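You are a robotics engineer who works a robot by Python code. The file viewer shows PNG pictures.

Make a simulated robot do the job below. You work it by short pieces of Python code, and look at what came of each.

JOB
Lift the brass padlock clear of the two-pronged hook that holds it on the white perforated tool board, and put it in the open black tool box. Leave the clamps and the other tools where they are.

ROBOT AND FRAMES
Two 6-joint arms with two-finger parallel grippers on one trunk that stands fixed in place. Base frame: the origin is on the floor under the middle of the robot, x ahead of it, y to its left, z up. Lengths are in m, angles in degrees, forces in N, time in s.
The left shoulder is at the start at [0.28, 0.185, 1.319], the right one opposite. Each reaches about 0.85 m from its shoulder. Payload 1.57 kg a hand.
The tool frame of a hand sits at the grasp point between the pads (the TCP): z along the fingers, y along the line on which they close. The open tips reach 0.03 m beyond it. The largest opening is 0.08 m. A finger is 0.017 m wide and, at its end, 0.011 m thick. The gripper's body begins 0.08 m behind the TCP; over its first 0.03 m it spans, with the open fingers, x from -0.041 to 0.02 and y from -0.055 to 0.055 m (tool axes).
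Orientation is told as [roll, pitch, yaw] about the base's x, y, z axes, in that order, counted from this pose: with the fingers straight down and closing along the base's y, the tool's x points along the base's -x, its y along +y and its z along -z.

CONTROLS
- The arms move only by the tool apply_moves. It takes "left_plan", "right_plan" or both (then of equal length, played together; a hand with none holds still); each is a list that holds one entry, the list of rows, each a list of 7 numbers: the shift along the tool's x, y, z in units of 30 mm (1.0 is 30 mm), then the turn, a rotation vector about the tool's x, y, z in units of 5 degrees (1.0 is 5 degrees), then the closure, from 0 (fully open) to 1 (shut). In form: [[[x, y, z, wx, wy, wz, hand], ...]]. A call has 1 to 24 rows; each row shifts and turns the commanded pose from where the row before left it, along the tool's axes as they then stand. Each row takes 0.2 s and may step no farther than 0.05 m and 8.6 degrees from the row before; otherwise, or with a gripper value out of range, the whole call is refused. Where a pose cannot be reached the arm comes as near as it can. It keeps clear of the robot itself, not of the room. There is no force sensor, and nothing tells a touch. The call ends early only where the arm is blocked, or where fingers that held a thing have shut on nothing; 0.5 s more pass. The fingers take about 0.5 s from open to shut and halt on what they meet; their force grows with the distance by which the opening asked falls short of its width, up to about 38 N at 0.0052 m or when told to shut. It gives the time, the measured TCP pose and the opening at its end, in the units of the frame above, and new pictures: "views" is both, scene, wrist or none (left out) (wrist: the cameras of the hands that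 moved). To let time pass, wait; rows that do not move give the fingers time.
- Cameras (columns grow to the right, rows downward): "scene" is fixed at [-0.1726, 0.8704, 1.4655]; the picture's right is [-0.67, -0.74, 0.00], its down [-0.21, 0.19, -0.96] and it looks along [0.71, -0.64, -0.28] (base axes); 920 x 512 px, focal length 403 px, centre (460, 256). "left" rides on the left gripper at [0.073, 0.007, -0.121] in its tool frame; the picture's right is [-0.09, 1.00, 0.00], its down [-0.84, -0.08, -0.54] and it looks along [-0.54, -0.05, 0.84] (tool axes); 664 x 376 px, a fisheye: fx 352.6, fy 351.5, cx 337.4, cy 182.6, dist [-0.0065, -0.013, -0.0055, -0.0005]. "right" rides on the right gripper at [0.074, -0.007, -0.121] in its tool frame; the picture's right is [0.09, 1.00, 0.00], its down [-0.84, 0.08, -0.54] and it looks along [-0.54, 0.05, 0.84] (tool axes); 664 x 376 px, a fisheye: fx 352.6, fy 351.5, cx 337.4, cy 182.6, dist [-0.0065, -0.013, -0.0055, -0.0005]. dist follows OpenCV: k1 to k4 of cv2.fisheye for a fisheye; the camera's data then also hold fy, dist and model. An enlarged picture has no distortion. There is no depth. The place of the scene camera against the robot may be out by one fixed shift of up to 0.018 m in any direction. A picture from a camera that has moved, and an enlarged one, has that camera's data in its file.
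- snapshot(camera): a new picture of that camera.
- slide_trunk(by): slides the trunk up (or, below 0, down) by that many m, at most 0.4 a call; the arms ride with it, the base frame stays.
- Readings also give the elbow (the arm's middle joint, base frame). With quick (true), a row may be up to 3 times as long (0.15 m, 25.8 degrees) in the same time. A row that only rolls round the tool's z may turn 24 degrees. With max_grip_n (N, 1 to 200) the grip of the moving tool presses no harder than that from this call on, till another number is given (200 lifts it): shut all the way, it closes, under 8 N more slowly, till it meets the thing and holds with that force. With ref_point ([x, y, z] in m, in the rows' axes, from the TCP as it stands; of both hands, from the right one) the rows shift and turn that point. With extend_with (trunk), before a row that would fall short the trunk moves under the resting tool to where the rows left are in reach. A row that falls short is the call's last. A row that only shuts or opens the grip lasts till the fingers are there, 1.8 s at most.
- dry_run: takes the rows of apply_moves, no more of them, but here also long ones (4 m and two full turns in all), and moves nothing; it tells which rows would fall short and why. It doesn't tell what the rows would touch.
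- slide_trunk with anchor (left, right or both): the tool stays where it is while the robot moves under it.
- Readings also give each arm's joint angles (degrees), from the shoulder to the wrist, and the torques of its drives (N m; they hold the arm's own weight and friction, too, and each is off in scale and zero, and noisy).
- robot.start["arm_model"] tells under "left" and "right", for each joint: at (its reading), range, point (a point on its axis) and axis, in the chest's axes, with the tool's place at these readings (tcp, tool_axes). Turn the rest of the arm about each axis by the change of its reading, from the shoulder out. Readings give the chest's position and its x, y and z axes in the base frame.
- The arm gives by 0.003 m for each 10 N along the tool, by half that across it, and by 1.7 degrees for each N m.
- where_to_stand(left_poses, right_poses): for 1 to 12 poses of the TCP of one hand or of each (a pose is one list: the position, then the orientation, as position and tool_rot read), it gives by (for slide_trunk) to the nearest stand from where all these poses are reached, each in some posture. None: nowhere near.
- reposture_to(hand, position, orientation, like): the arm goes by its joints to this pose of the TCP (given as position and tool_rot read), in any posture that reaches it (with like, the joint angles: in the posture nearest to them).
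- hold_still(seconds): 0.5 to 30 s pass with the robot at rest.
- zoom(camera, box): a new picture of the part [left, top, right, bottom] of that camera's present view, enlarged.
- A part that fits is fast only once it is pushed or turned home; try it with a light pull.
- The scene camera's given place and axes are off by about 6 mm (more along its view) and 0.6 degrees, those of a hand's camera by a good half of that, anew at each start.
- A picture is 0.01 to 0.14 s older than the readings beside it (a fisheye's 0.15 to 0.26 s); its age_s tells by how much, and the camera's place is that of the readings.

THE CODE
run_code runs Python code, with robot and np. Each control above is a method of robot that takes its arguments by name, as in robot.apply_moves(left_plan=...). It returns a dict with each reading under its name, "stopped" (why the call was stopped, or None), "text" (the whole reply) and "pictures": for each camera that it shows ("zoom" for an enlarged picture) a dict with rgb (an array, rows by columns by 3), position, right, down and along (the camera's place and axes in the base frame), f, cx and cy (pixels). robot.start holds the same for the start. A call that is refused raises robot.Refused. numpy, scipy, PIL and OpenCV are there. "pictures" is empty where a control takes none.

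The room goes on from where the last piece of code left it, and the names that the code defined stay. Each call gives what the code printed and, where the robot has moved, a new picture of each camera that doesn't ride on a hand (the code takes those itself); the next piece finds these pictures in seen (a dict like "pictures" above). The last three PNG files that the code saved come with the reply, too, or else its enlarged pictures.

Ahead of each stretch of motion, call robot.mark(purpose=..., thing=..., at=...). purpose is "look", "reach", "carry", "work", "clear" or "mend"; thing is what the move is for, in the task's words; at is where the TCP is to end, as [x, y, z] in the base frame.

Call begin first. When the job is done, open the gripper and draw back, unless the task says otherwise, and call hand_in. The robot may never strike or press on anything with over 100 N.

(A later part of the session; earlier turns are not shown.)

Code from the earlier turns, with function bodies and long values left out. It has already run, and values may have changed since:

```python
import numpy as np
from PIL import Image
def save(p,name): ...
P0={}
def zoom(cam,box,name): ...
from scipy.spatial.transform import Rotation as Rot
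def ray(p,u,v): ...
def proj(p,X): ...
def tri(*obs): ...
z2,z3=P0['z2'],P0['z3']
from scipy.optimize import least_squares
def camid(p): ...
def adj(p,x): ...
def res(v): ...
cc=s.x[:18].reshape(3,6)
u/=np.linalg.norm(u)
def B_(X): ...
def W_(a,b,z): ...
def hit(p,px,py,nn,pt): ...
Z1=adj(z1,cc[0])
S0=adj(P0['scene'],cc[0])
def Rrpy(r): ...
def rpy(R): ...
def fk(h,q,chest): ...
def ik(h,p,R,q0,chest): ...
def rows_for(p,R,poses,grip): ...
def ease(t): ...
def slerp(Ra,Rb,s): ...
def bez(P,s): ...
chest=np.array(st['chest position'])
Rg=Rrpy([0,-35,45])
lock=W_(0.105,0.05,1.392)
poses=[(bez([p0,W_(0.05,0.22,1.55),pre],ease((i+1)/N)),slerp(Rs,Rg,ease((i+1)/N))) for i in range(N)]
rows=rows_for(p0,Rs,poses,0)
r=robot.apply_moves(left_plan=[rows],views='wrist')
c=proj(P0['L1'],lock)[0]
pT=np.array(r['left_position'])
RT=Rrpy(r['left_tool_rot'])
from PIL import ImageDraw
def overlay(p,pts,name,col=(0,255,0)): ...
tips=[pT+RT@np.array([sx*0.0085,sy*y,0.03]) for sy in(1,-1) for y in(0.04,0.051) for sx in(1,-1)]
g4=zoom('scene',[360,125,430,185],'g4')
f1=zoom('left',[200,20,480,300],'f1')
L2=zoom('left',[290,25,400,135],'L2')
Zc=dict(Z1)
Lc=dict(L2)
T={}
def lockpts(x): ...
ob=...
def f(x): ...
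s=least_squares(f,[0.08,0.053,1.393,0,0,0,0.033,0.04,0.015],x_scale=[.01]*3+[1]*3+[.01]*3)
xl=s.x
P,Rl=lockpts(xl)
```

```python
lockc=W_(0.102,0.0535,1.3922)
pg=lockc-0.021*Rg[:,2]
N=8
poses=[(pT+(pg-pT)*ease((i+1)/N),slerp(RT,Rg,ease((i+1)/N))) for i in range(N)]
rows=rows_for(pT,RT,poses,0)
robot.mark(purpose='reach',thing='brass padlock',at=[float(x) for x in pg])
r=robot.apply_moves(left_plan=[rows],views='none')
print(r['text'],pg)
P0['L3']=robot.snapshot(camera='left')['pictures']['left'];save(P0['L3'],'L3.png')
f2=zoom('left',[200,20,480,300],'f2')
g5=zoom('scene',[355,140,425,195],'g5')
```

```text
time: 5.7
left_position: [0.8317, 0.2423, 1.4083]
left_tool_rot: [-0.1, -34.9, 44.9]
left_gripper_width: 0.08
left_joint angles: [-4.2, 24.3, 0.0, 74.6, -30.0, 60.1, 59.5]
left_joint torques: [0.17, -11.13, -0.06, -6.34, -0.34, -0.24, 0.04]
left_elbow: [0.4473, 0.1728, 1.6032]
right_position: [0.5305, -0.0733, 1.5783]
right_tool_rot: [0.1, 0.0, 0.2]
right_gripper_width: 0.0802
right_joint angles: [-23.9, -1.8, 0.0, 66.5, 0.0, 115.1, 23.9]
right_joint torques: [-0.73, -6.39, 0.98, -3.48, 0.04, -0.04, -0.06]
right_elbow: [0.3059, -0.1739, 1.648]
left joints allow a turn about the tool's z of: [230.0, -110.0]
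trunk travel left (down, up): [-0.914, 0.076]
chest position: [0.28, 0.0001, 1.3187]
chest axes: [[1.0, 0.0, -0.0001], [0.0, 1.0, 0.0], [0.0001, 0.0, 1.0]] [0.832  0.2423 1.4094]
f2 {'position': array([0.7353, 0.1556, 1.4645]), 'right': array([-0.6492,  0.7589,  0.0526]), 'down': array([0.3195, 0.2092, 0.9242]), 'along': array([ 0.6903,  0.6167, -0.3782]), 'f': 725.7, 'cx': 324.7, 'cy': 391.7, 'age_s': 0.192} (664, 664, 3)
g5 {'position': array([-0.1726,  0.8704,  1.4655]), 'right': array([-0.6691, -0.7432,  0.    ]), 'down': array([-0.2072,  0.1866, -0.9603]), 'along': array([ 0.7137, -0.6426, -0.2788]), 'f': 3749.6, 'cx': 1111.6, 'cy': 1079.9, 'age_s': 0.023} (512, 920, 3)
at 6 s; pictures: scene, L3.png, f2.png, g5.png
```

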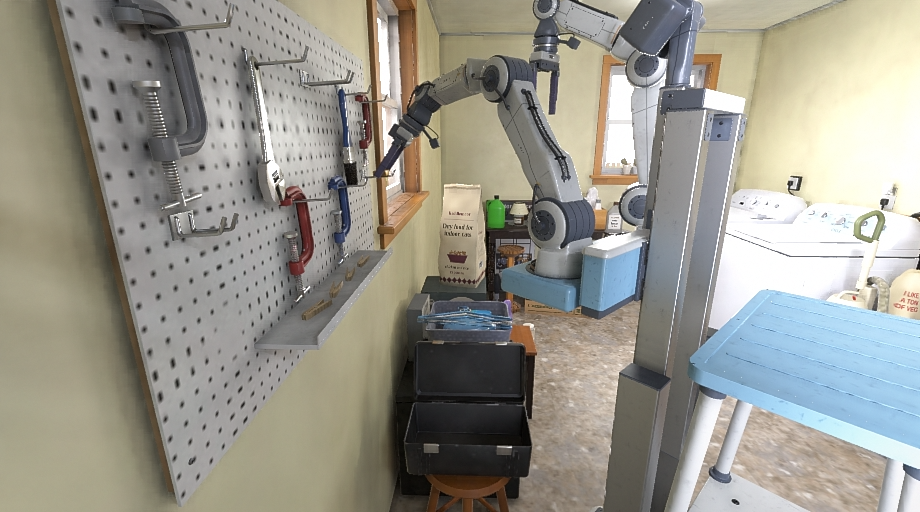

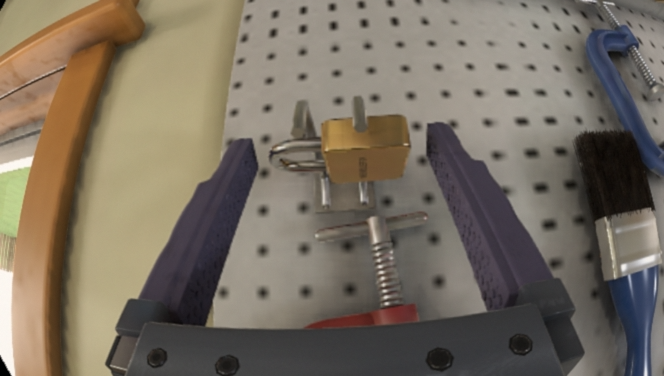

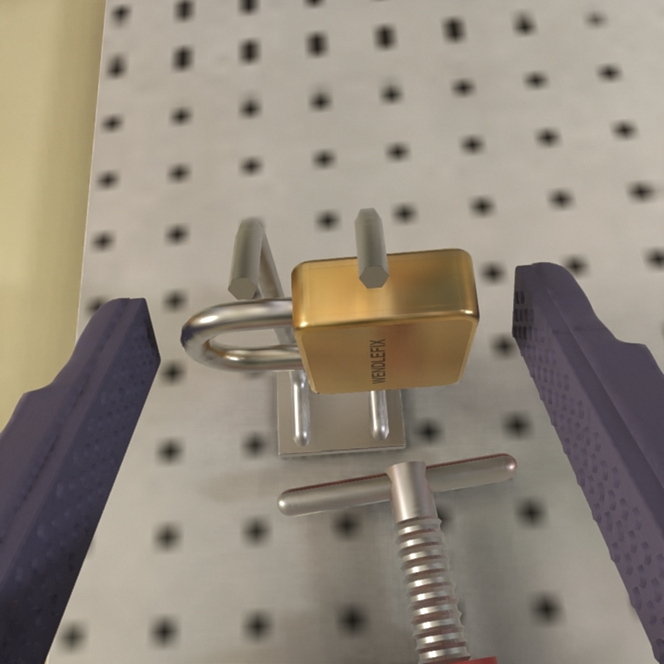

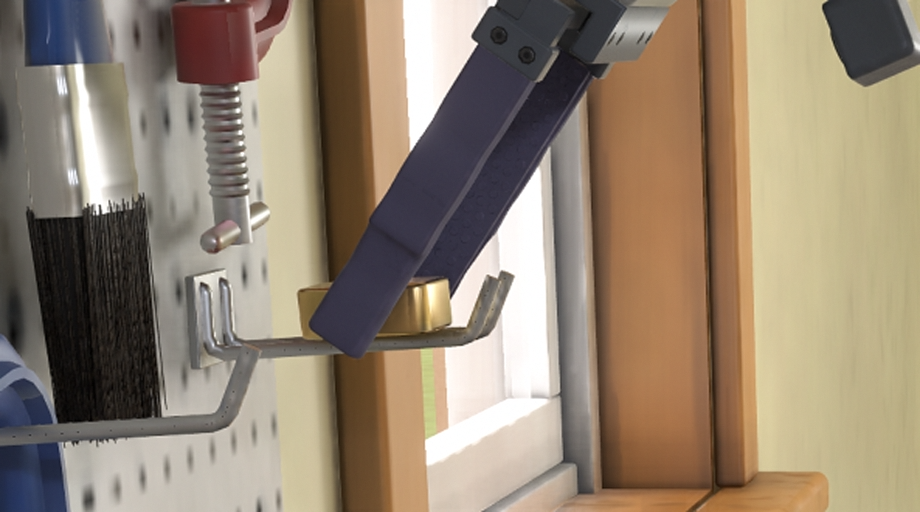

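```python
r=robot.apply_moves(left_plan=[[[0,0,0,0,0,0,1]]],max_grip_n=22,views='none')
print(r['text'])
f3=zoom('left',[200,20,480,300],'f3')
g6=zoom('scene',[355,140,425,195],'g6')
# box floor and the way there
Z2=adj(z2,cc[0]);Z3=adj(z3,cc[1])
print('floor far-left',B_(tri((Z2,320,297),(Z3,462,394))[0]),'floor far-right',B_(tri((Z2,597,305),(Z3,268,254))[0]))
print('outer bottom',B_(hit(Z2,450,415,u,W_(-0.02,0,0))))
```

```text
time: 7.0
left_position: [0.8319, 0.2424, 1.4079]
left_tool_rot: [0.0, -35.0, 44.8]
left_gripper_width: 0.0616
left_joint angles: [-4.2, 24.4, 0.0, 74.6, -30.0, 60.0, 59.5]
left_joint torques: [-0.05, -11.13, -0.07, -6.59, -0.28, -0.19, 0.0]
left_elbow: [0.4459, 0.1736, 1.6048]
right_position: [0.5304, -0.0733, 1.5783]
right_tool_rot: [0.1, 0.0, 0.2]
right_gripper_width: 0.0802
right_joint angles: [-23.9, -1.8, 0.0, 66.5, 0.0, 115.1, 23.9]
right_joint torques: [-0.76, -6.51, 1.06, -3.35, 0.03, -0.04, -0.06]
right_elbow: [0.3059, -0.1739, 1.648]
left joints allow a turn about the tool's z of: [230.0, -110.0]
trunk travel left (down, up): [-0.914, 0.076]
chest position: [0.28, 0.0001, 1.3187]
chest axes: [[1.0, 0.0, 0.0], [0.0, 1.0, 0.0], [0.0, 0.0, 1.0]]
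f3 {'position': array([0.7356, 0.1557, 1.4641]), 'right': array([-0.6491,  0.7589,  0.0529]), 'down': array([0.3196, 0.209 , 0.9242]), 'along': array([ 0.6903,  0.6167, -0.3781]), 'f': 725.7, 'cx': 324.7, 'cy': 391.7, 'age_s': 0.202} (664, 664, 3)
g6 {'position': array([-0.1726,  0.8704,  1.4655]), 'right': array([-0.6691, -0.7432,  0.    ]), 'down': array([-0.2072,  0.1866, -0.9603]), 'along': array([ 0.7137, -0.6426, -0.2788]), 'f': 3749.6, 'cx': 1111.6, 'cy': 1079.9, 'age_s': 0.034} (512, 920, 3)
floor far-left [0.1694 0.1163 0.454 ] floor far-right [0.1777 0.4924 0.4465]
outer bottom [-0.02    0.3012  0.4486]
at 7 s; pictures: scene, f3.png, g6.png
```

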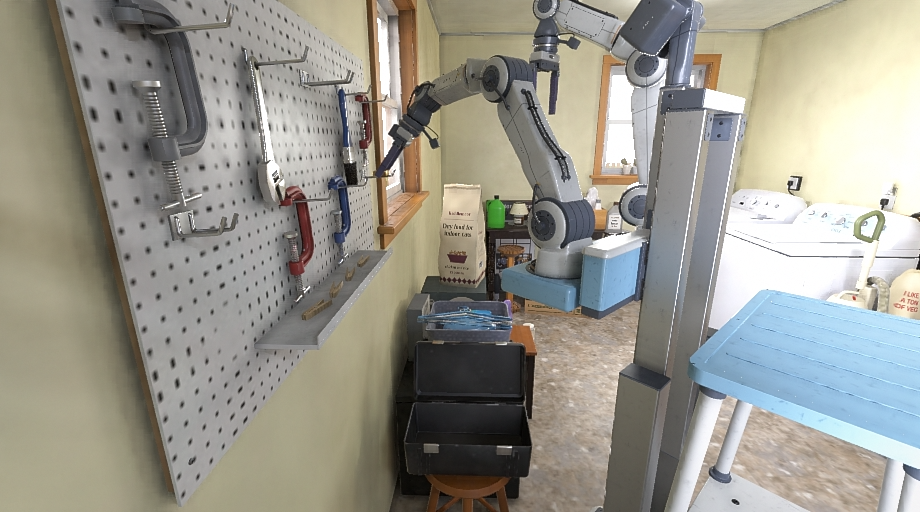

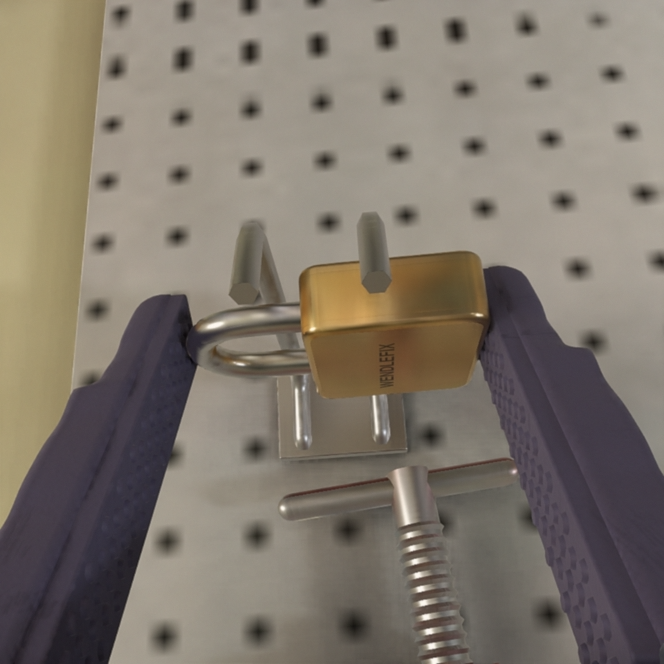

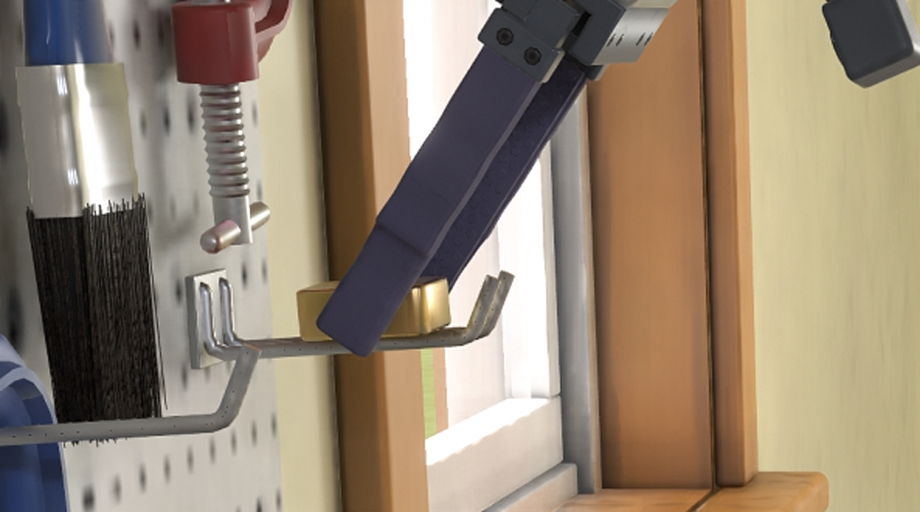

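```python
from scipy.interpolate import CubicSpline,PchipInterpolator
pT=np.array(r['left_position']);RT=Rrpy(r['left_tool_rot']);b0=B_(pT);print(b0)
tk=np.array([0,3,5,7,9,12,16,20,23])
wp=np.array([b0,b0+[0,0.001,0.016],b0+[0,0.010,0.035],b0+[-0.001,0.040,0.046],b0+[-0.005,0.088,0.038],[0.087,0.22,1.385],[0.078,0.255,1.245],[0.075,0.262,1.115],[0.075,0.262,1.08]])
cs=CubicSpline(tk,wp,bc_type='clamped')
Rp=Rrpy([0,-28,45])
poses=[(W_(*cs(i)),slerp(RT,Rp,ease(np.clip((i-9)/14,0,1)))) for i in range(1,24)]
def segd(a,b,c,d):
    s=np.linspace(0,1,30)[:,None];A=a+(b-a)*s;C=c+(d-c)*s
    return np.linalg.norm(A[:,None]-C[None],axis=2).min()
pr=np.array(r['right_position'])
q=r['left_joint angles'];prev=pT
def clr(q,ch):
    J=fk('left',q,ch)[2];d=np.array([0,0,ch[2]-chest[2]])
    a,b=pr+d+[0,0.05,-0.03],pr+d+[0,0.05,0.2]
    return round(min(segd(J[1],J[3],a,b),segd(J[3],J[5],a,b)),3)
for pp,RR in poses:
    q,c=ik('left',pp,RR,q,chest);print(q.round(0),round(c,4),B_(pp),round(np.linalg.norm(pp-prev),3),clr(q,chest));prev=pp
ch2=chest-[0,0,0.4]
for z in np.linspace(0.68,0.482,6):
    q,c=ik('left',W_(0.075,0.262,z),Rp,q,ch2);J=fk('left',q,ch2)[2];print(z,q.round(0),round(c,4),clr(q,ch2),B_(J[3]),B_(J[5]))
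rows=rows_for(pT,RT,poses,1)
print(robot.dry_run(left_plan=[rows])['text'])
for nm,px in [('chest low front',(503,290)),('chest low',(572,310))]:
    print(nm,hit(S0,*px,np.array([0,1.,0]),np.array([0,0.26,0])))
```

```text
[0.1018 0.0655 1.4079]
[ -4.  24.   0.  74. -30.  60.  59.] 0.0 [0.1018 0.0654 1.41  ] 0.002 0.19
[ -4.  24.   0.  73. -30.  61.  59.] 0.0 [0.1018 0.0656 1.4157] 0.006 0.19
[ -4.  24.   0.  72. -29.  63.  58.] 0.0 [0.1018 0.0665 1.4239] 0.008 0.189
[ -5.  24.   0.  70. -29.  64.  57.] 0.0 [0.1018 0.0691 1.4336] 0.01 0.188
[ -5.  23.   0.  70. -29.  66.  57.] 0.0 [0.1018 0.0755 1.4429] 0.011 0.185
[ -6.  22.   0.  71. -29.  67.  58.] 0.0 [0.1016 0.0876 1.4501] 0.014 0.18
[ -8.  19.   0.  73. -30.  67.  60.] 0.0 [0.1008 0.1055 1.4539] 0.018 0.171
[-10.  17.   0.  78. -31.  67.  63.] 0.0 [0.0992 0.1283 1.4529] 0.023 0.16
[-13.  14.   0.  83. -32.  66.  67.] 0.0 [0.0968 0.1535 1.4459] 0.026 0.146
[-16.  11.   0.  90. -33.  65.  71.] 0.0 [0.0937 0.1784 1.4318] 0.029 0.131
[-19.   9.   0.  96. -35.  63.  76.] 0.0 [0.0903 0.201  1.4113] 0.031 0.118
[-21.   8.   0. 102. -36.  60.  82.] 0.0 [0.087 0.22  1.385] 0.033 0.106
[-22.   8.   0. 108. -38.  56.  87.] 0.0 [0.0841 0.2341 1.354 ] 0.034 0.097
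[-23.  10.   0. 113. -40.  51.  93.] 0.0 [0.0816 0.244  1.3195] 0.036 0.093
[-24.  12.   0. 118. -43.  46.  99.] 0.0 [0.0796 0.2506 1.2827] 0.037 0.098
[-24.  16.   0. 121. -48.  41. 105.] 0.0 [0.078 0.255 1.245] 0.038 0.108
[-24.  20.   0. 124. -53.  37. 113.] 0.0 [0.0768 0.2581 1.2077] 0.037 0.116
[-24.  25.   0. 125. -59.  33. 121.] 0.0 [0.0759 0.2601 1.1725] 0.035 0.121
[-24.  30.   0. 126. -66.  30. 129.] 0.0 [0.0753 0.2614 1.1411] 0.032 0.121
[-24.  34.   0. 126. -72.  28. 136.] 0.0 [0.075 0.262 1.115] 0.026 0.12
[-24.  37.   0. 126. -77.  27. 142.] 0.0 [0.0749 0.2622 1.0958] 0.019 0.118
[-23.  39.   0. 125. -80.  26. 145.] 0.0 [0.075  0.2621 1.084 ] 0.012 0.117
[-23.  39.   0. 125. -81.  26. 146.] 0.0 [0.075 0.262 1.08 ] 0.004 0.116
0.68 [-23.  39.   0. 125. -81.  26. 146.] 0.0 0.116 [-0.0287  0.409   1.1501] [0.0749 0.3677 0.8786]
0.6404000000000001 [-23.  46.   0. 124. -92.  26. 158.] 0.0 0.109 [-0.0043  0.3993  1.1199] [0.0749 0.3677 0.839 ]
0.6008 [ -23.   53.    0.  121. -102.   26.  169.] 0.0 0.115 [0.0167 0.3909 1.0862] [0.0749 0.3677 0.7994]
0.5612 [ -23.   60.    0.  117. -104.   27.  172.] 0.0802 0.135 [0.0338 0.3845 1.0503] [0.0801 0.3661 0.761 ]
0.5216000000000001 [ -23.   67.    0.  111. -104.   27.  172.] 0.4091 0.164 [0.0468 0.38   1.0126] [0.0867 0.3642 0.7222]
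0.482 [ -24.   74.    0.  105. -104.   27.  172.] 0.7597 0.197 [0.0553 0.3772 0.9736] [0.0911 0.3631 0.6826]
every row is in reach
chest low front [0.3591 0.26   1.1713]
chest low [0.1889 0.26   1.1797]
at 7 s; pictures: scene
```

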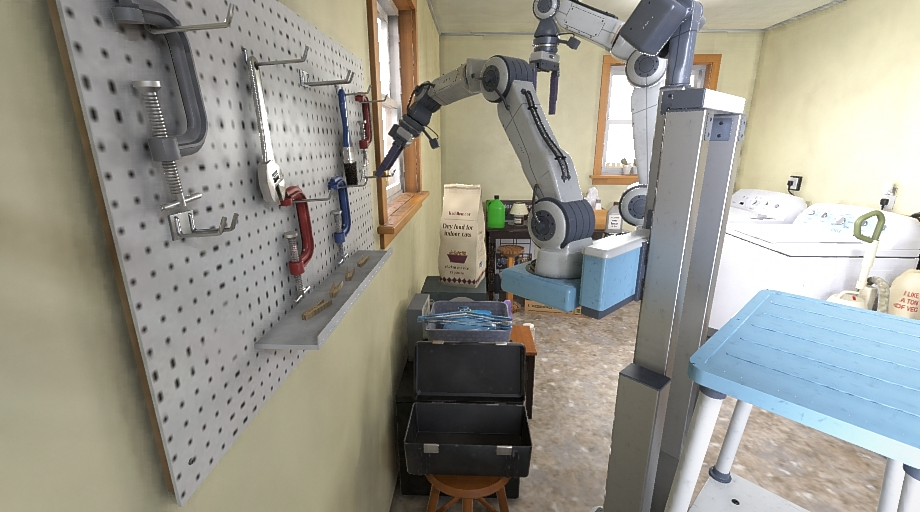

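```python
for dz in (0.4,0.55):
 for b in (0.225,0.245):
  for pit in (-28,-35):
   for yaw in (45,30,20):
    Rq=Rrpy([0,pit,yaw]);ch2=chest-[0,0,dz]
    q,c=ik('left',W_(0.085,b,0.482),Rq,[-23,60,0,110,-100,27,150],ch2)
    cam=B_(W_(0.085,b,0.482)+Rq@np.array([0.085,0.007,-0.13]))
    print(dz,b,pit,yaw,q.round(0),round(c,3),cam)
```

```text
0.4 0.225 -28 45 [ -19.   75.    0.  102. -109.   27.  172.] 0.07 [0.078  0.3611 0.5569]
0.4 0.225 -28 30 [ -17.   74.    0.  105. -126.   27.  172.] 0.766 [0.043  0.3546 0.5569]
0.4 0.225 -28 20 [ -15.   74.    0.  107. -137.   27.  172.] 1.395 [0.0211 0.3454 0.5569]
0.4 0.225 -35 45 [ -22.   77.    0.  101. -106.   34.  172.] 0.465 [0.078  0.3692 0.5397]
0.4 0.225 -35 30 [ -20.   76.    0.  105. -122.   34.  172.] 2.11 [0.0409 0.3625 0.5397]
0.4 0.225 -35 20 [ -18.   76.    0.  107. -134.   35.  172.] 3.365 [0.0177 0.3527 0.5397]
0.4 0.245 -28 45 [ -22.   75.    0.  103. -106.   27.  172.] 0.223 [0.078  0.3811 0.5569]
0.4 0.245 -28 30 [ -20.   74.    0.  106. -122.   27.  172.] 1.191 [0.043  0.3746 0.5569]
0.4 0.245 -28 20 [ -18.   74.    0.  108. -134.   28.  172.] 1.972 [0.0211 0.3654 0.5569]
0.4 0.245 -35 45 [ -25.   77.    0.  102. -102.   34.  172.] 0.753 [0.078  0.3892 0.5397]
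0.4 0.245 -35 30 [ -23.   76.    0.  105. -119.   34.  172.] 2.739 [0.0409 0.3825 0.5397]
0.4 0.245 -35 20 [ -21.   76.    0.  108. -131.   35.  172.] 4.228 [0.0177 0.3727 0.5397]
0.55 0.225 -28 45 [-19.  49.   0. 118. -91.  25. 151.] 0.0 [0.078  0.3611 0.5569]
0.55 0.225 -28 30 [ -16.   48.    0.  123. -118.   23.  163.] 0.0 [0.043  0.3546 0.5569]
0.55 0.225 -28 20 [ -14.   47.    0.  125. -137.   22.  169.] 0.0 [0.0211 0.3454 0.5569]
0.55 0.225 -35 45 [-22.  51.   0. 119. -99.  32. 163.] 0.0 [0.078  0.3692 0.5397]
0.55 0.225 -35 30 [ -19.   50.    0.  125. -124.   32.  172.] 0.01 [0.0409 0.3625 0.5397]
0.55 0.225 -35 20 [ -17.   49.    0.  127. -136.   31.  172.] 0.278 [0.0177 0.3527 0.5397]
0.55 0.245 -28 45 [-21.  49.   0. 120. -91.  25. 155.] 0.0 [0.078  0.3811 0.5569]
0.55 0.245 -28 30 [ -19.   47.    0.  125. -118.   24.  166.] 0.0 [0.043  0.3746 0.5569]
0.55 0.245 -28 20 [ -17.   47.    0.  128. -136.   24.  172.] 0.0 [0.0211 0.3654 0.5569]
0.55 0.245 -35 45 [-25.  51.   0. 121. -98.  33. 165.] 0.0 [0.078  0.3892 0.5397]
0.55 0.245 -35 30 [ -22.   49.    0.  126. -121.   32.  172.] 0.067 [0.0409 0.3825 0.5397]
0.55 0.245 -35 20 [ -20.   49.    0.  129. -133.   32.  172.] 0.474 [0.0177 0.3727 0.5397]
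at 7 s; pictures: none, as the robot has not moved
```

```python
Rp=Rrpy([0,-21,47])
tk=np.array([0,3,5,7,9,12,16,20,23])
wp=np.array([b0,b0+[0,0.001,0.016],b0+[0,0.010,0.035],b0+[-0.001,0.038,0.046],b0+[-0.004,0.080,0.038],[0.089,0.198,1.385],[0.081,0.222,1.245],[0.078,0.228,1.115],[0.078,0.228,1.08]])
cs=CubicSpline(tk,wp,bc_type='clamped')
poses=[(W_(*cs(i)),slerp(RT,Rp,ease(np.clip((i-8)/15,0,1)))) for i in range(1,24)]
q=r['left_joint angles'];prev=pT
for pp,RR in poses:
    q,c=ik('left',pp,RR,q,chest);print(q.round(0),round(c,4),B_(pp),round(np.linalg.norm(pp-prev),3),clr(q,chest));prev=pp
ch2=chest-[0,0,0.4]
for z in np.linspace(0.68,0.475,6):
    q,c=ik('left',W_(0.078,0.228,z),Rp,q,ch2);J=fk('left',q,ch2)[2];print(round(z,3),q.round(0),round(c,4),clr(q,ch2),B_(J[3]),B_(J[5]))
rows=rows_for(pT,RT,poses,1)
print(robot.dry_run(left_plan=[rows])['text'])
```

```text
[ -4.  24.   0.  74. -30.  60.  59.] 0.0 [0.1018 0.0654 1.41  ] 0.002 0.19
[ -4.  24.   0.  73. -30.  61.  59.] 0.0 [0.1018 0.0655 1.4157] 0.006 0.19
[ -4.  24.   0.  72. -29.  63.  58.] 0.0 [0.1018 0.0665 1.4239] 0.008 0.189
[ -5.  24.   0.  70. -29.  64.  57.] 0.0 [0.1019 0.0692 1.4336] 0.01 0.188
[ -5.  23.   0.  70. -29.  66.  57.] 0.0 [0.1018 0.0755 1.4429] 0.011 0.185
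[ -6.  22.   0.  71. -29.  67.  58.] 0.0 [0.1015 0.087  1.4501] 0.014 0.18
[ -8.  20.   0.  73. -30.  67.  59.] 0.0 [0.1008 0.1035 1.4539] 0.017 0.172
[-10.  17.   0.  77. -31.  67.  62.] 0.0 [0.0997 0.1239 1.4529] 0.02 0.162
[-12.  15.   0.  82. -32.  66.  66.] 0.0 [0.0978 0.1455 1.4459] 0.023 0.151
[-14.  12.   0.  87. -32.  65.  69.] 0.0 [0.0952 0.1659 1.4318] 0.025 0.14
[-16.  11.   0.  93. -33.  63.  73.] 0.0 [0.0921 0.1837 1.4113] 0.027 0.131
[-17.  10.   0.  99. -34.  59.  77.] 0.0 [0.089 0.198 1.385] 0.03 0.125
[-18.  11.   0. 104. -34.  55.  81.] 0.0 [0.0864 0.2082 1.354 ] 0.033 0.121
[-18.  12.   0. 108. -35.  51.  85.] 0.0 [0.0842 0.2149 1.3195] 0.035 0.12
[-18.  15.   0. 112. -37.  46.  88.] 0.0 [0.0824 0.2192 1.2827] 0.037 0.123
[-18.  18.   0. 115. -39.  41.  93.] 0.0 [0.081 0.222 1.245] 0.038 0.129
[-17.  22.   0. 117. -42.  36.  97.] 0.0 [0.0798 0.2242 1.2077] 0.037 0.136
[-17.  27.   0. 119. -46.  31. 102.] 0.0 [0.079  0.226  1.1725] 0.035 0.14
[-16.  31.   0. 119. -50.  28. 107.] 0.0 [0.0783 0.2273 1.1411] 0.032 0.143
[-16.  35.   0. 119. -54.  25. 112.] 0.0 [0.078 0.228 1.115] 0.026 0.144
[-16.  38.   0. 119. -57.  23. 115.] 0.0 [0.0779 0.2282 1.0958] 0.019 0.144
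[-15.  39.   0. 119. -59.  22. 117.] 0.0 [0.078  0.2281 1.084 ] 0.012 0.144
[-15.  40.   0. 118. -59.  22. 118.] 0.0 [0.078 0.228 1.08 ] 0.004 0.145
0.68 [-15.  40.   0. 118. -59.  22. 118.] 0.0 0.145 [-0.0411  0.3782  1.1479] [0.0808 0.3086 0.89  ]
0.639 [-15.  47.   0. 117. -72.  19. 132.] 0.0 0.142 [-0.0195  0.3659  1.1189] [0.0808 0.3086 0.849 ]
0.598 [-15.  53.   0. 115. -85.  19. 146.] 0.0 0.149 [-0.0005  0.3551  1.0862] [0.0808 0.3086 0.808 ]
0.557 [-15.  60.   0. 112. -96.  19. 157.] 0.0 0.167 [0.0152 0.3461 1.0507] [0.0808 0.3086 0.767 ]
0.516 [ -15.   67.    0.  108. -104.   19.  166.] 0.0 0.192 [0.0271 0.3393 1.013 ] [0.0808 0.3086 0.726 ]
0.475 [ -15.   74.    0.  102. -109.   20.  171.] 0.0 0.223 [0.035  0.3348 0.9738] [0.0808 0.3086 0.685 ]
every row is in reach
at 7 s; pictures: scene
```

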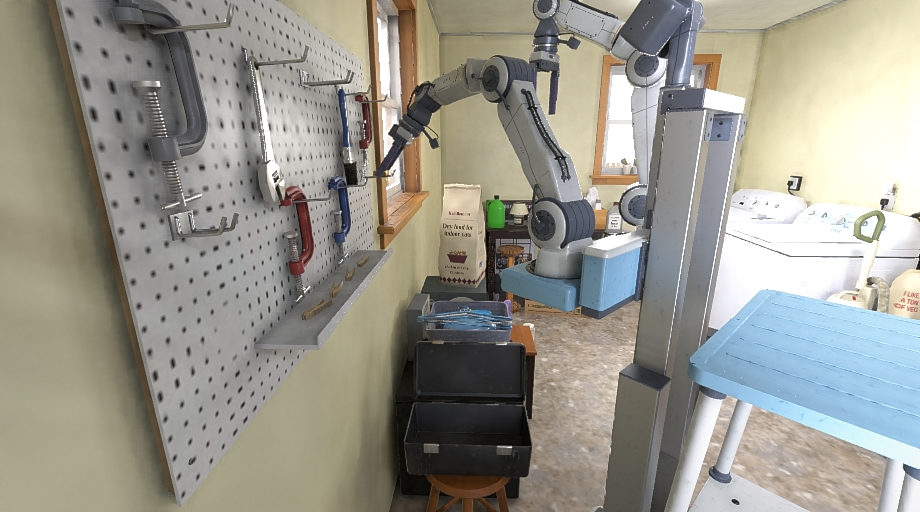

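```python
Rp=Rrpy([0,-24,45])
wp=np.array([b0,b0+[0,0.001,0.016],b0+[0,0.010,0.035],b0+[-0.001,0.038,0.046],b0+[-0.004,0.081,0.038],[0.089,0.203,1.385],[0.080,0.232,1.245],[0.076,0.24,1.115],[0.076,0.24,1.08]])
cs=CubicSpline(tk,wp,bc_type='clamped')
poses=[(W_(*cs(i)),slerp(RT,Rp,ease(np.clip((i-8)/15,0,1)))) for i in range(1,24)]
rows=rows_for(pT,RT,poses,1)
t=robot.dry_run(left_plan=[rows])['text'];print(t)
assert 'every row' in t
robot.mark(purpose='carry',thing='brass padlock to the open black tool box',at=[float(x) for x in W_(0.076,0.24,0.485)])
r=robot.apply_moves(left_plan=[rows],views='none')
print(r['text'],r['stopped'])
P0['L4']=robot.snapshot(camera='left')['pictures']['left'];save(P0['L4'],'L4.png')
f4=zoom('left',[230,0,450,160],'f4')
g7=zoom('scene',[335,75,425,195],'g7')
```

```text
every row is in reach
time: 12.2
left_position: [0.6898, 0.1355, 1.0817]
left_tool_rot: [0.1, -24.0, 45.4]
left_gripper_width: 0.0613
left_joint angles: [-18.4, 39.4, 0.0, 121.5, -70.4, 22.9, 130.6]
left_joint torques: [0.1, -11.39, -0.06, -3.65, -0.16, 0.21, 0.04]
left_elbow: [0.5052, 0.1118, 1.5501]
right_position: [0.5305, -0.0733, 1.5783]
right_tool_rot: [0.1, 0.0, 0.2]
right_gripper_width: 0.0802
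right_joint angles: [-23.9, -1.8, 0.0, 66.5, 0.0, 115.1, 23.9]
right_joint torques: [-0.67, -6.35, 1.13, -3.52, 0.05, -0.01, -0.04]
right_elbow: [0.3059, -0.1739, 1.648]
left joints allow a turn about the tool's z of: [300.0, -40.0]
trunk travel left (down, up): [-0.914, 0.076]
chest position: [0.2801, 0.0001, 1.3187]
chest axes: [[1.0, 0.0, -0.0001], [0.0, 1.0, 0.0], [0.0001, 0.0, 1.0]] None
f4 {'position': array([0.6028, 0.0577, 1.1588]), 'right': array([-0.651 ,  0.7581,  0.0395]), 'down': array([0.4382, 0.3328, 0.835 ]), 'along': array([ 0.6199,  0.5608, -0.5488]), 'f': 924.8, 'cx': 323.4, 'cy': 638.5, 'age_s': 0.194} (664, 664, 3)
g7 {'position': array([-0.1726,  0.8704,  1.4655]), 'right': array([-0.6691, -0.7432,  0.    ]), 'down': array([-0.2072,  0.1866, -0.9603]), 'along': array([ 0.7137, -0.6426, -0.2788]), 'f': 1718.6, 'cx': 801.3, 'cy': 772.3, 'age_s': 0.025} (512, 920, 3)
at 12 s; pictures: scene, L4.png, f4.png, g7.png
```

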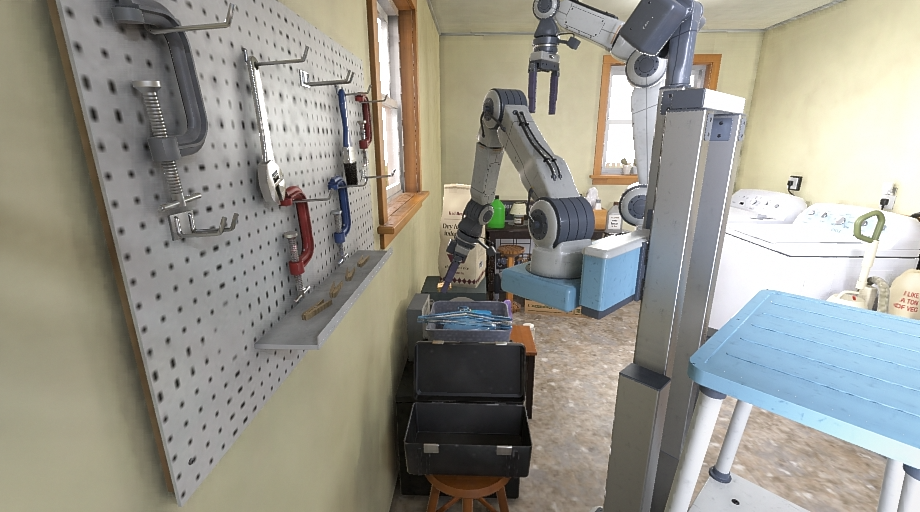

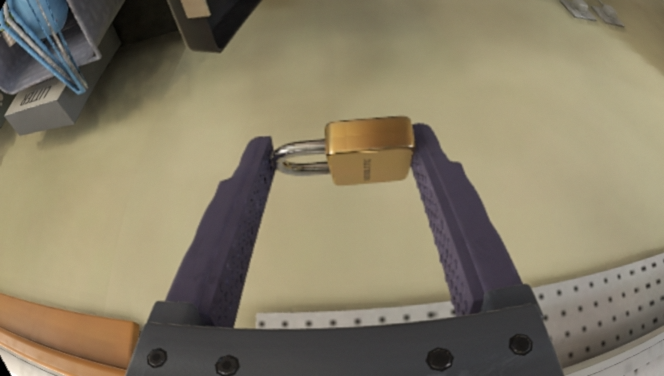

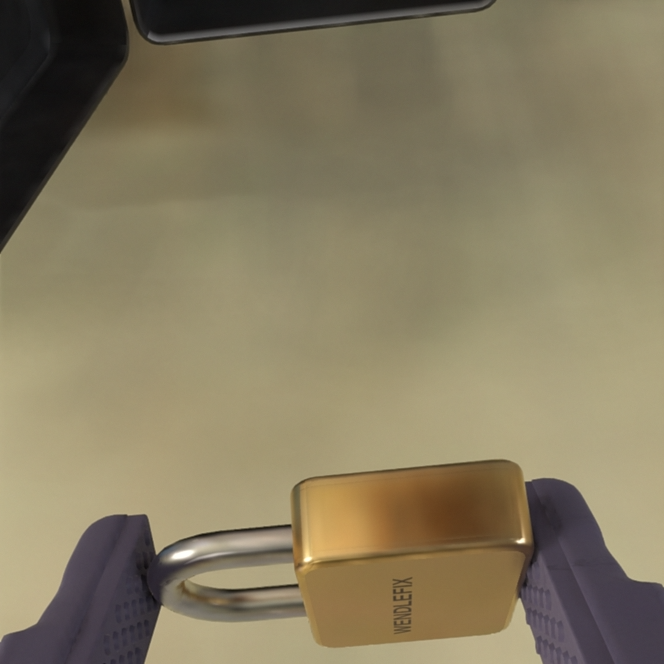

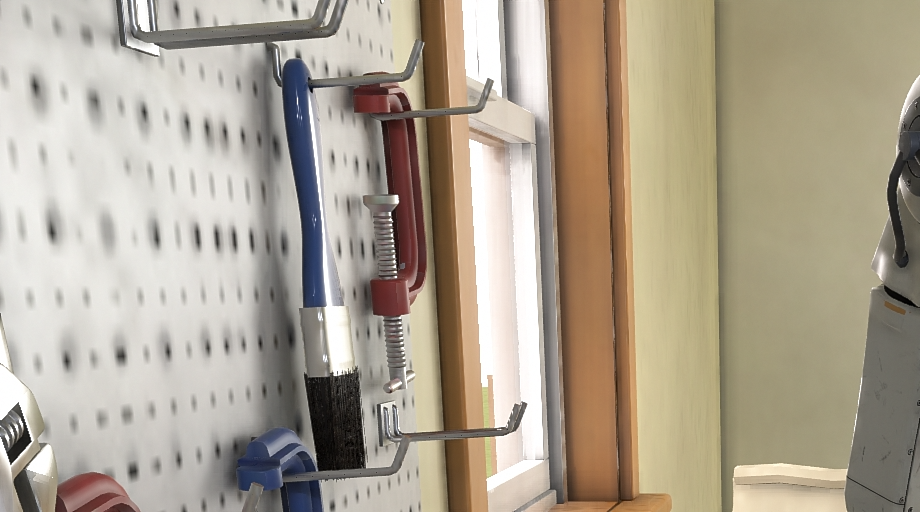

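```python
f4b=zoom('left',[140,0,460,60],'f4b')
r=robot.slide_trunk(by=-0.4)
print(r['text'],r['stopped'])
P0['L5']=robot.snapshot(camera='left')['pictures']['left'];save(P0['L5'],'L5.png')
f5=zoom('left',[170,0,490,100],'f5')
g8=zoom('scene',[380,320,620,512],'g8')
```

```text
f4b {'position': array([0.6028, 0.0577, 1.1588]), 'right': array([-0.651 ,  0.7581,  0.0395]), 'down': array([0.4382, 0.3328, 0.835 ]), 'along': array([ 0.6199,  0.5608, -0.5488]), 'f': 594.7, 'cx': 423.6, 'cy': 637.1, 'age_s': 0.194} (664, 664, 3)
time: 17.5
left_position: [0.6906, 0.1362, 0.6811]
left_tool_rot: [0.1, -24.0, 45.4]
left_gripper_width: 0.0613
left_joint angles: [-18.3, 39.1, 0.0, 121.6, -70.2, 22.9, 130.3]
left_joint torques: [0.04, -11.31, -0.11, -3.67, -0.17, 0.24, 0.04]
left_elbow: [0.5047, 0.1093, 1.1503]
right_position: [0.5293, -0.0748, 1.1797]
right_tool_rot: [0.1, 0.0, 0.2]
right_gripper_width: 0.0802
right_joint angles: [-23.9, -1.6, 0.0, 66.1, 0.0, 115.4, 23.8]
right_joint torques: [-0.75, -6.32, 1.22, -3.43, 0.05, -0.09, -0.05]
right_elbow: [0.3036, -0.1719, 1.2483]
trunk travel left (down, up): [-0.514, 0.476]
chest position: [0.2803, -0.0011, 0.9183]
chest axes: [[1.0, 0.0, -0.0001], [0.0, 1.0, 0.0], [0.0001, 0.0, 1.0]] None
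f5 {'position': array([0.604 , 0.0576, 0.7601]), 'right': array([-0.6494,  0.7594,  0.039 ]), 'down': array([0.4374, 0.3311, 0.8361]), 'along': array([ 0.622 ,  0.5601, -0.5471]), 'f': 605.4, 'cx': 350.1, 'cy': 595.9, 'age_s': 0.181} (664, 664, 3)
g8 {'position': array([-0.1726,  0.8704,  1.4655]), 'right': array([-0.6691, -0.7432,  0.    ]), 'down': array([-0.2072,  0.1866, -0.9603]), 'along': array([ 0.7137, -0.6426, -0.2788]), 'f': 1074.1, 'cx': 353.3, 'cy': -170.7, 'age_s': 0.046} (512, 920, 3)
at 18 s; pictures: scene, L5.png, f5.png, g8.png
```

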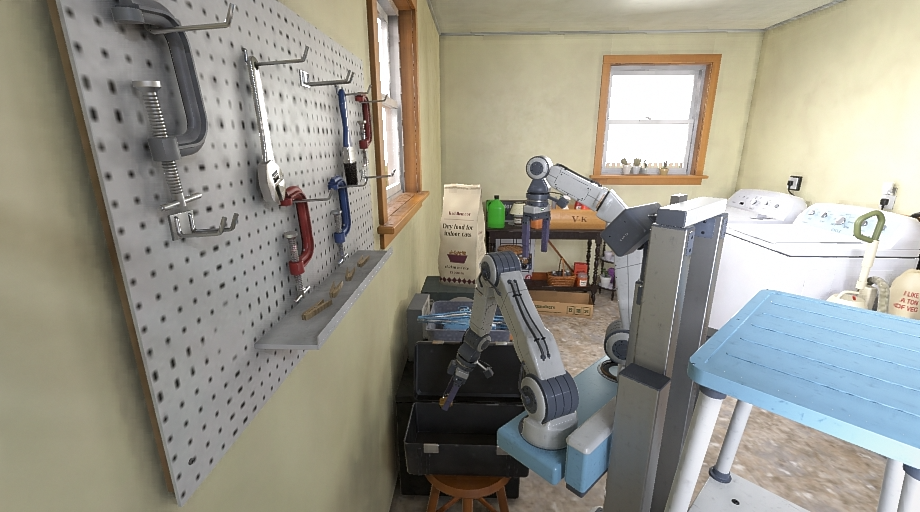

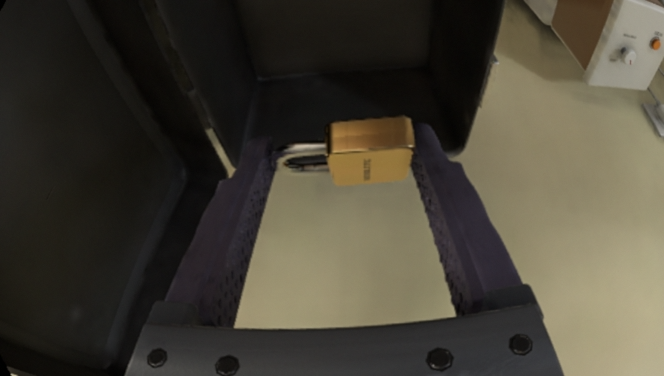

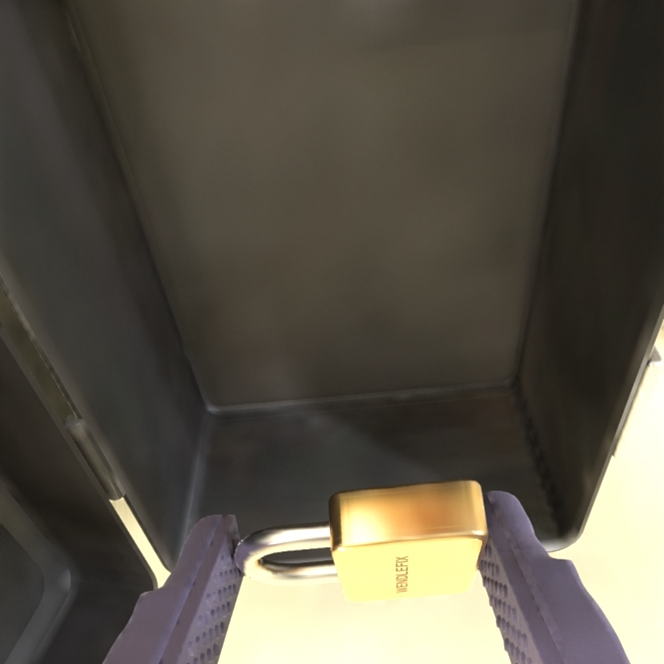

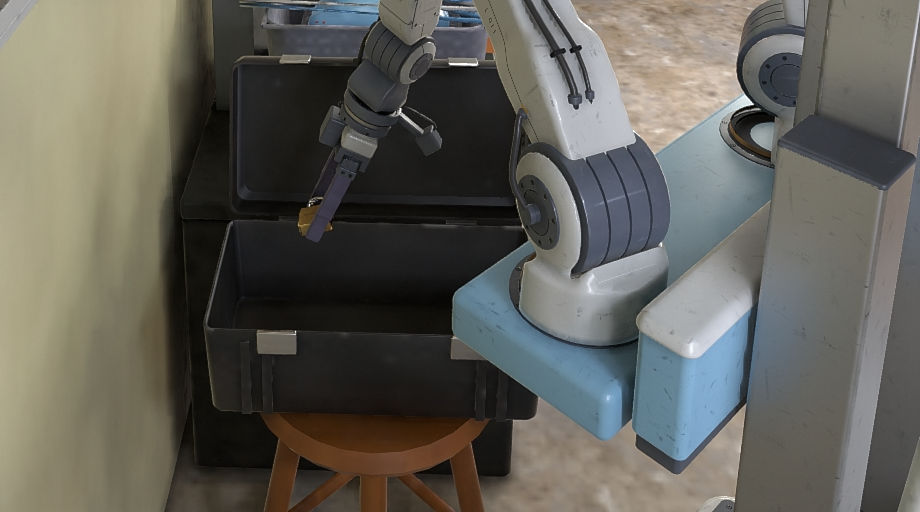

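```python
pT=np.array(r['left_position']);RT=Rrpy(r['left_tool_rot']);print(B_(pT))
t=tri((Z2,320,297),(f5,210,411));print(B_(t[0]),t[1])
t=tri((Z2,320,297),(f5,210,411),(Z3,462,394));print(B_(t[0]),t[1])
ez=np.array([0,0,1.])
for z in (0.445,0.452,0.46):
    print(z,[B_(hit(f5,*px,ez,ez*z)) for px in [(210,411),(514,382),(70,10),(578,10)]])
G8=adj(g8,cc[0])
for nm,px in [('front top',(453,295)),('front bot',(455,336)),('rear top',(610,398)),('rear bot',(607,440))]:
    print(nm,hit(G8,*px,np.array([0,1.,0]),np.array([0,0.265,0])))
print('chest front edge',hit(Z3,0,112,ez,ez*1.21),hit(Z3,355,70,ez,ez*1.21))
w=r['left_gripper_width']/2
tips=[pT+RT@np.array([sx*0.0085,sy*y,0.03]) for sy in(1,) for y in(w,w+0.011) for sx in(1,-1)]
g9=zoom('scene',[395,385,485,445],'g9')
def bright(p,name,g=0.55): Image.fromarray((255*(p['rgb']/255.)**g).astype(np.uint8)).save(name)
q9=adj(g9,cc[0]);q9['rgb']=(255*(g9['rgb']/255.)**0.55).astype(np.uint8);overlay(q9,tips,'g9.png');print(proj(q9,np.array(tips)))
g10=zoom('scene',[395,430,540,505],'g10');bright(g10,'g10.png',0.7)
f6=zoom('left',[230,30,460,130],'f6')
```

```text
[0.077  0.2405 0.6811]
[0.164  0.1166 0.4593] [0.0008, 0.0008]
[0.1653 0.1167 0.4591] [0.0013, 0.0013, 0.0019]
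0.445 [array([0.1689, 0.1042, 0.445 ]), array([-0.0243,  0.1055,  0.445 ]), array([0.1704, 0.2945, 0.445 ]), array([-0.0236,  0.2777,  0.445 ])]
0.452 [array([0.1668, 0.1098, 0.452 ]), array([-0.0222,  0.1111,  0.452 ]), array([0.1682, 0.2959, 0.452 ]), array([-0.0215,  0.2794,  0.452 ])]
0.46 [array([0.1643, 0.1163, 0.46  ]), array([-0.0197,  0.1175,  0.46  ]), array([0.1656, 0.2975, 0.46  ]), array([-0.019 ,  0.2815,  0.46  ])]
front top [0.3602 0.265  0.8118]
front bot [0.3565 0.265  0.7696]
rear top [0.1929 0.265  0.817 ]
rear bot [0.1927 0.265  0.7759]
chest front edge [0.3648 0.0752 1.21  ] [0.3633 0.2727 1.21  ]
g9 {'position': array([-0.1726,  0.8704,  1.4655]), 'right': array([-0.6691, -0.7432,  0.    ]), 'down': array([-0.2072,  0.1866, -0.9603]), 'along': array([ 0.7137, -0.6426, -0.2788]), 'f': 3437.1, 'cx': 630.7, 'cy': -1100.8, 'age_s': 0.046} (512, 920, 3)
[[518.5828 196.3108]
 [477.3555 179.7697]
 [516.5225 215.0555]
 [474.9554 198.398 ]]
g10 {'position': array([-0.1726,  0.8704,  1.4655]), 'right': array([-0.6691, -0.7432,  0.    ]), 'down': array([-0.2072,  0.1866, -0.9603]), 'along': array([ 0.7137, -0.6426, -0.2788]), 'f': 2555.6, 'cx': 412.4, 'cy': -1085.9, 'age_s': 0.046} (512, 920, 3)
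f6 {'position': array([0.604 , 0.0576, 0.7601]), 'right': array([-0.6494,  0.7594,  0.039 ]), 'down': array([0.4374, 0.3311, 0.8361]), 'along': array([ 0.622 ,  0.5601, -0.5471]), 'f': 911.8, 'cx': 307.8, 'cy': 622.9, 'age_s': 0.181} (664, 664, 3)
at 18 s; pictures: g9.png, g10.png, f6.png
```

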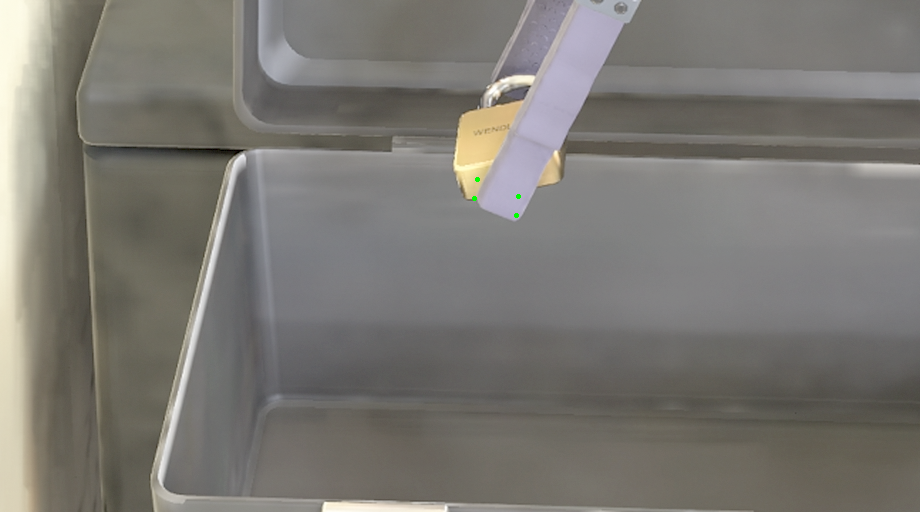

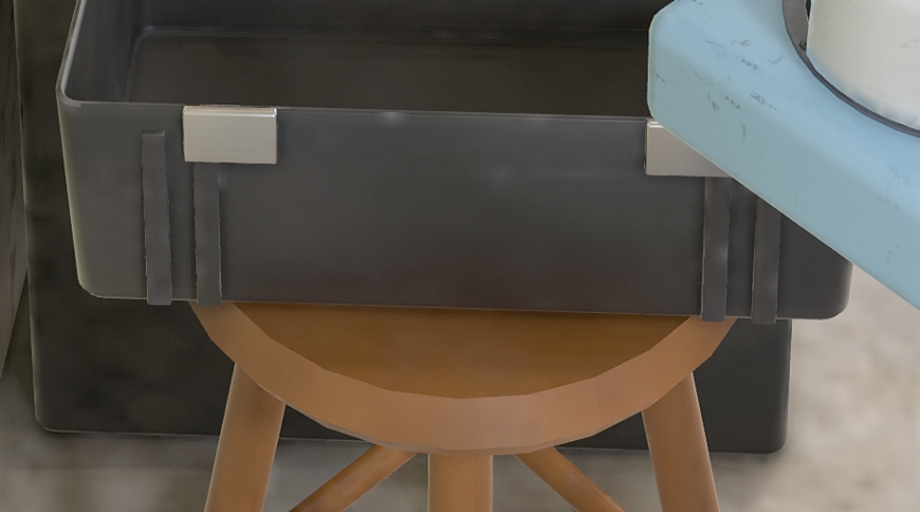

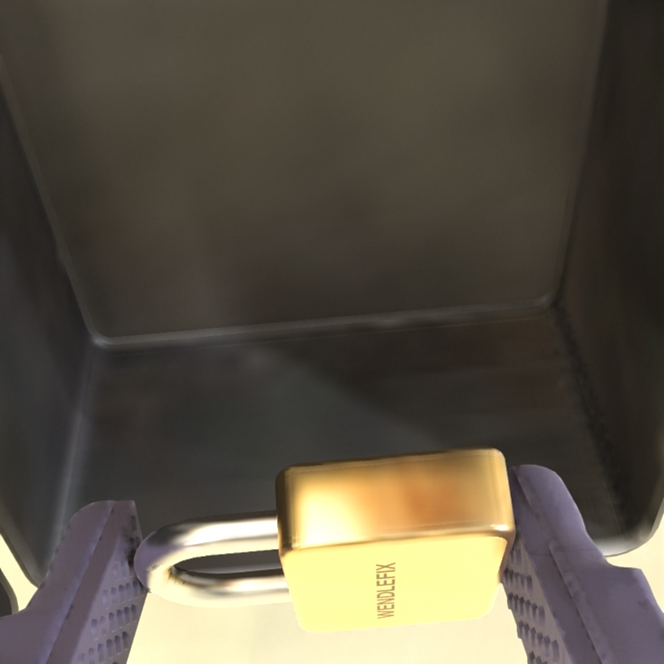

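```python
r=robot.slide_trunk(by=-0.14)
print(r['text'],r['stopped'])
P0['L6']=robot.snapshot(camera='left')['pictures']['left'];bright(P0['L6'],'L6.png',0.7)
f7=zoom('left',[150,30,530,330],'f7');bright(f7,'f7.png',0.7)
g11=zoom('scene',[380,340,580,512],'g11');bright(g11,'g11.png',0.7)
```

```text
time: 19.9
left_position: [0.69, 0.1358, 0.5413]
left_tool_rot: [0.1, -24.0, 45.4]
left_gripper_width: 0.0613
left_joint angles: [-18.5, 39.2, 0.0, 121.6, -70.2, 22.9, 130.4]
left_joint torques: [0.36, -11.37, -0.09, -3.65, -0.07, 0.3, -0.04]
left_elbow: [0.5016, 0.1127, 1.012]
right_position: [0.5313, -0.0735, 1.0402]
right_tool_rot: [0.0, 0.0, 0.2]
right_gripper_width: 0.0802
right_joint angles: [-23.9, -1.7, 0.0, 66.3, 0.0, 115.2, 23.8]
right_joint torques: [-0.74, -7.11, 0.99, -3.28, 0.04, -0.16, -0.05]
right_elbow: [0.304, -0.1766, 1.1055]
trunk travel left (down, up): [-0.374, 0.616]
chest position: [0.2795, -0.0003, 0.7799]
chest axes: [[1.0, 0.0, -0.0001], [0.0, 1.0, 0.0], [0.0001, 0.0, 1.0]] None
f7 {'position': array([0.6041, 0.0574, 0.6208]), 'right': array([-0.6502,  0.7587,  0.0399]), 'down': array([0.4379, 0.3314, 0.8357]), 'along': array([ 0.6209,  0.5609, -0.5476]), 'f': 509.5, 'cx': 326.0, 'cy': 337.2, 'age_s': 0.186} (664, 664, 3)
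g11 {'position': array([-0.1726,  0.8704,  1.4655]), 'right': array([-0.6691, -0.7432,  0.    ]), 'down': array([-0.2072,  0.1866, -0.9603]), 'along': array([ 0.7137, -0.6426, -0.2788]), 'f': 1199.0, 'cx': 400.5, 'cy': -250.0, 'age_s': 0.018} (512, 920, 3)
at 20 s; pictures: scene, L6.png, f7.png, g11.png
```

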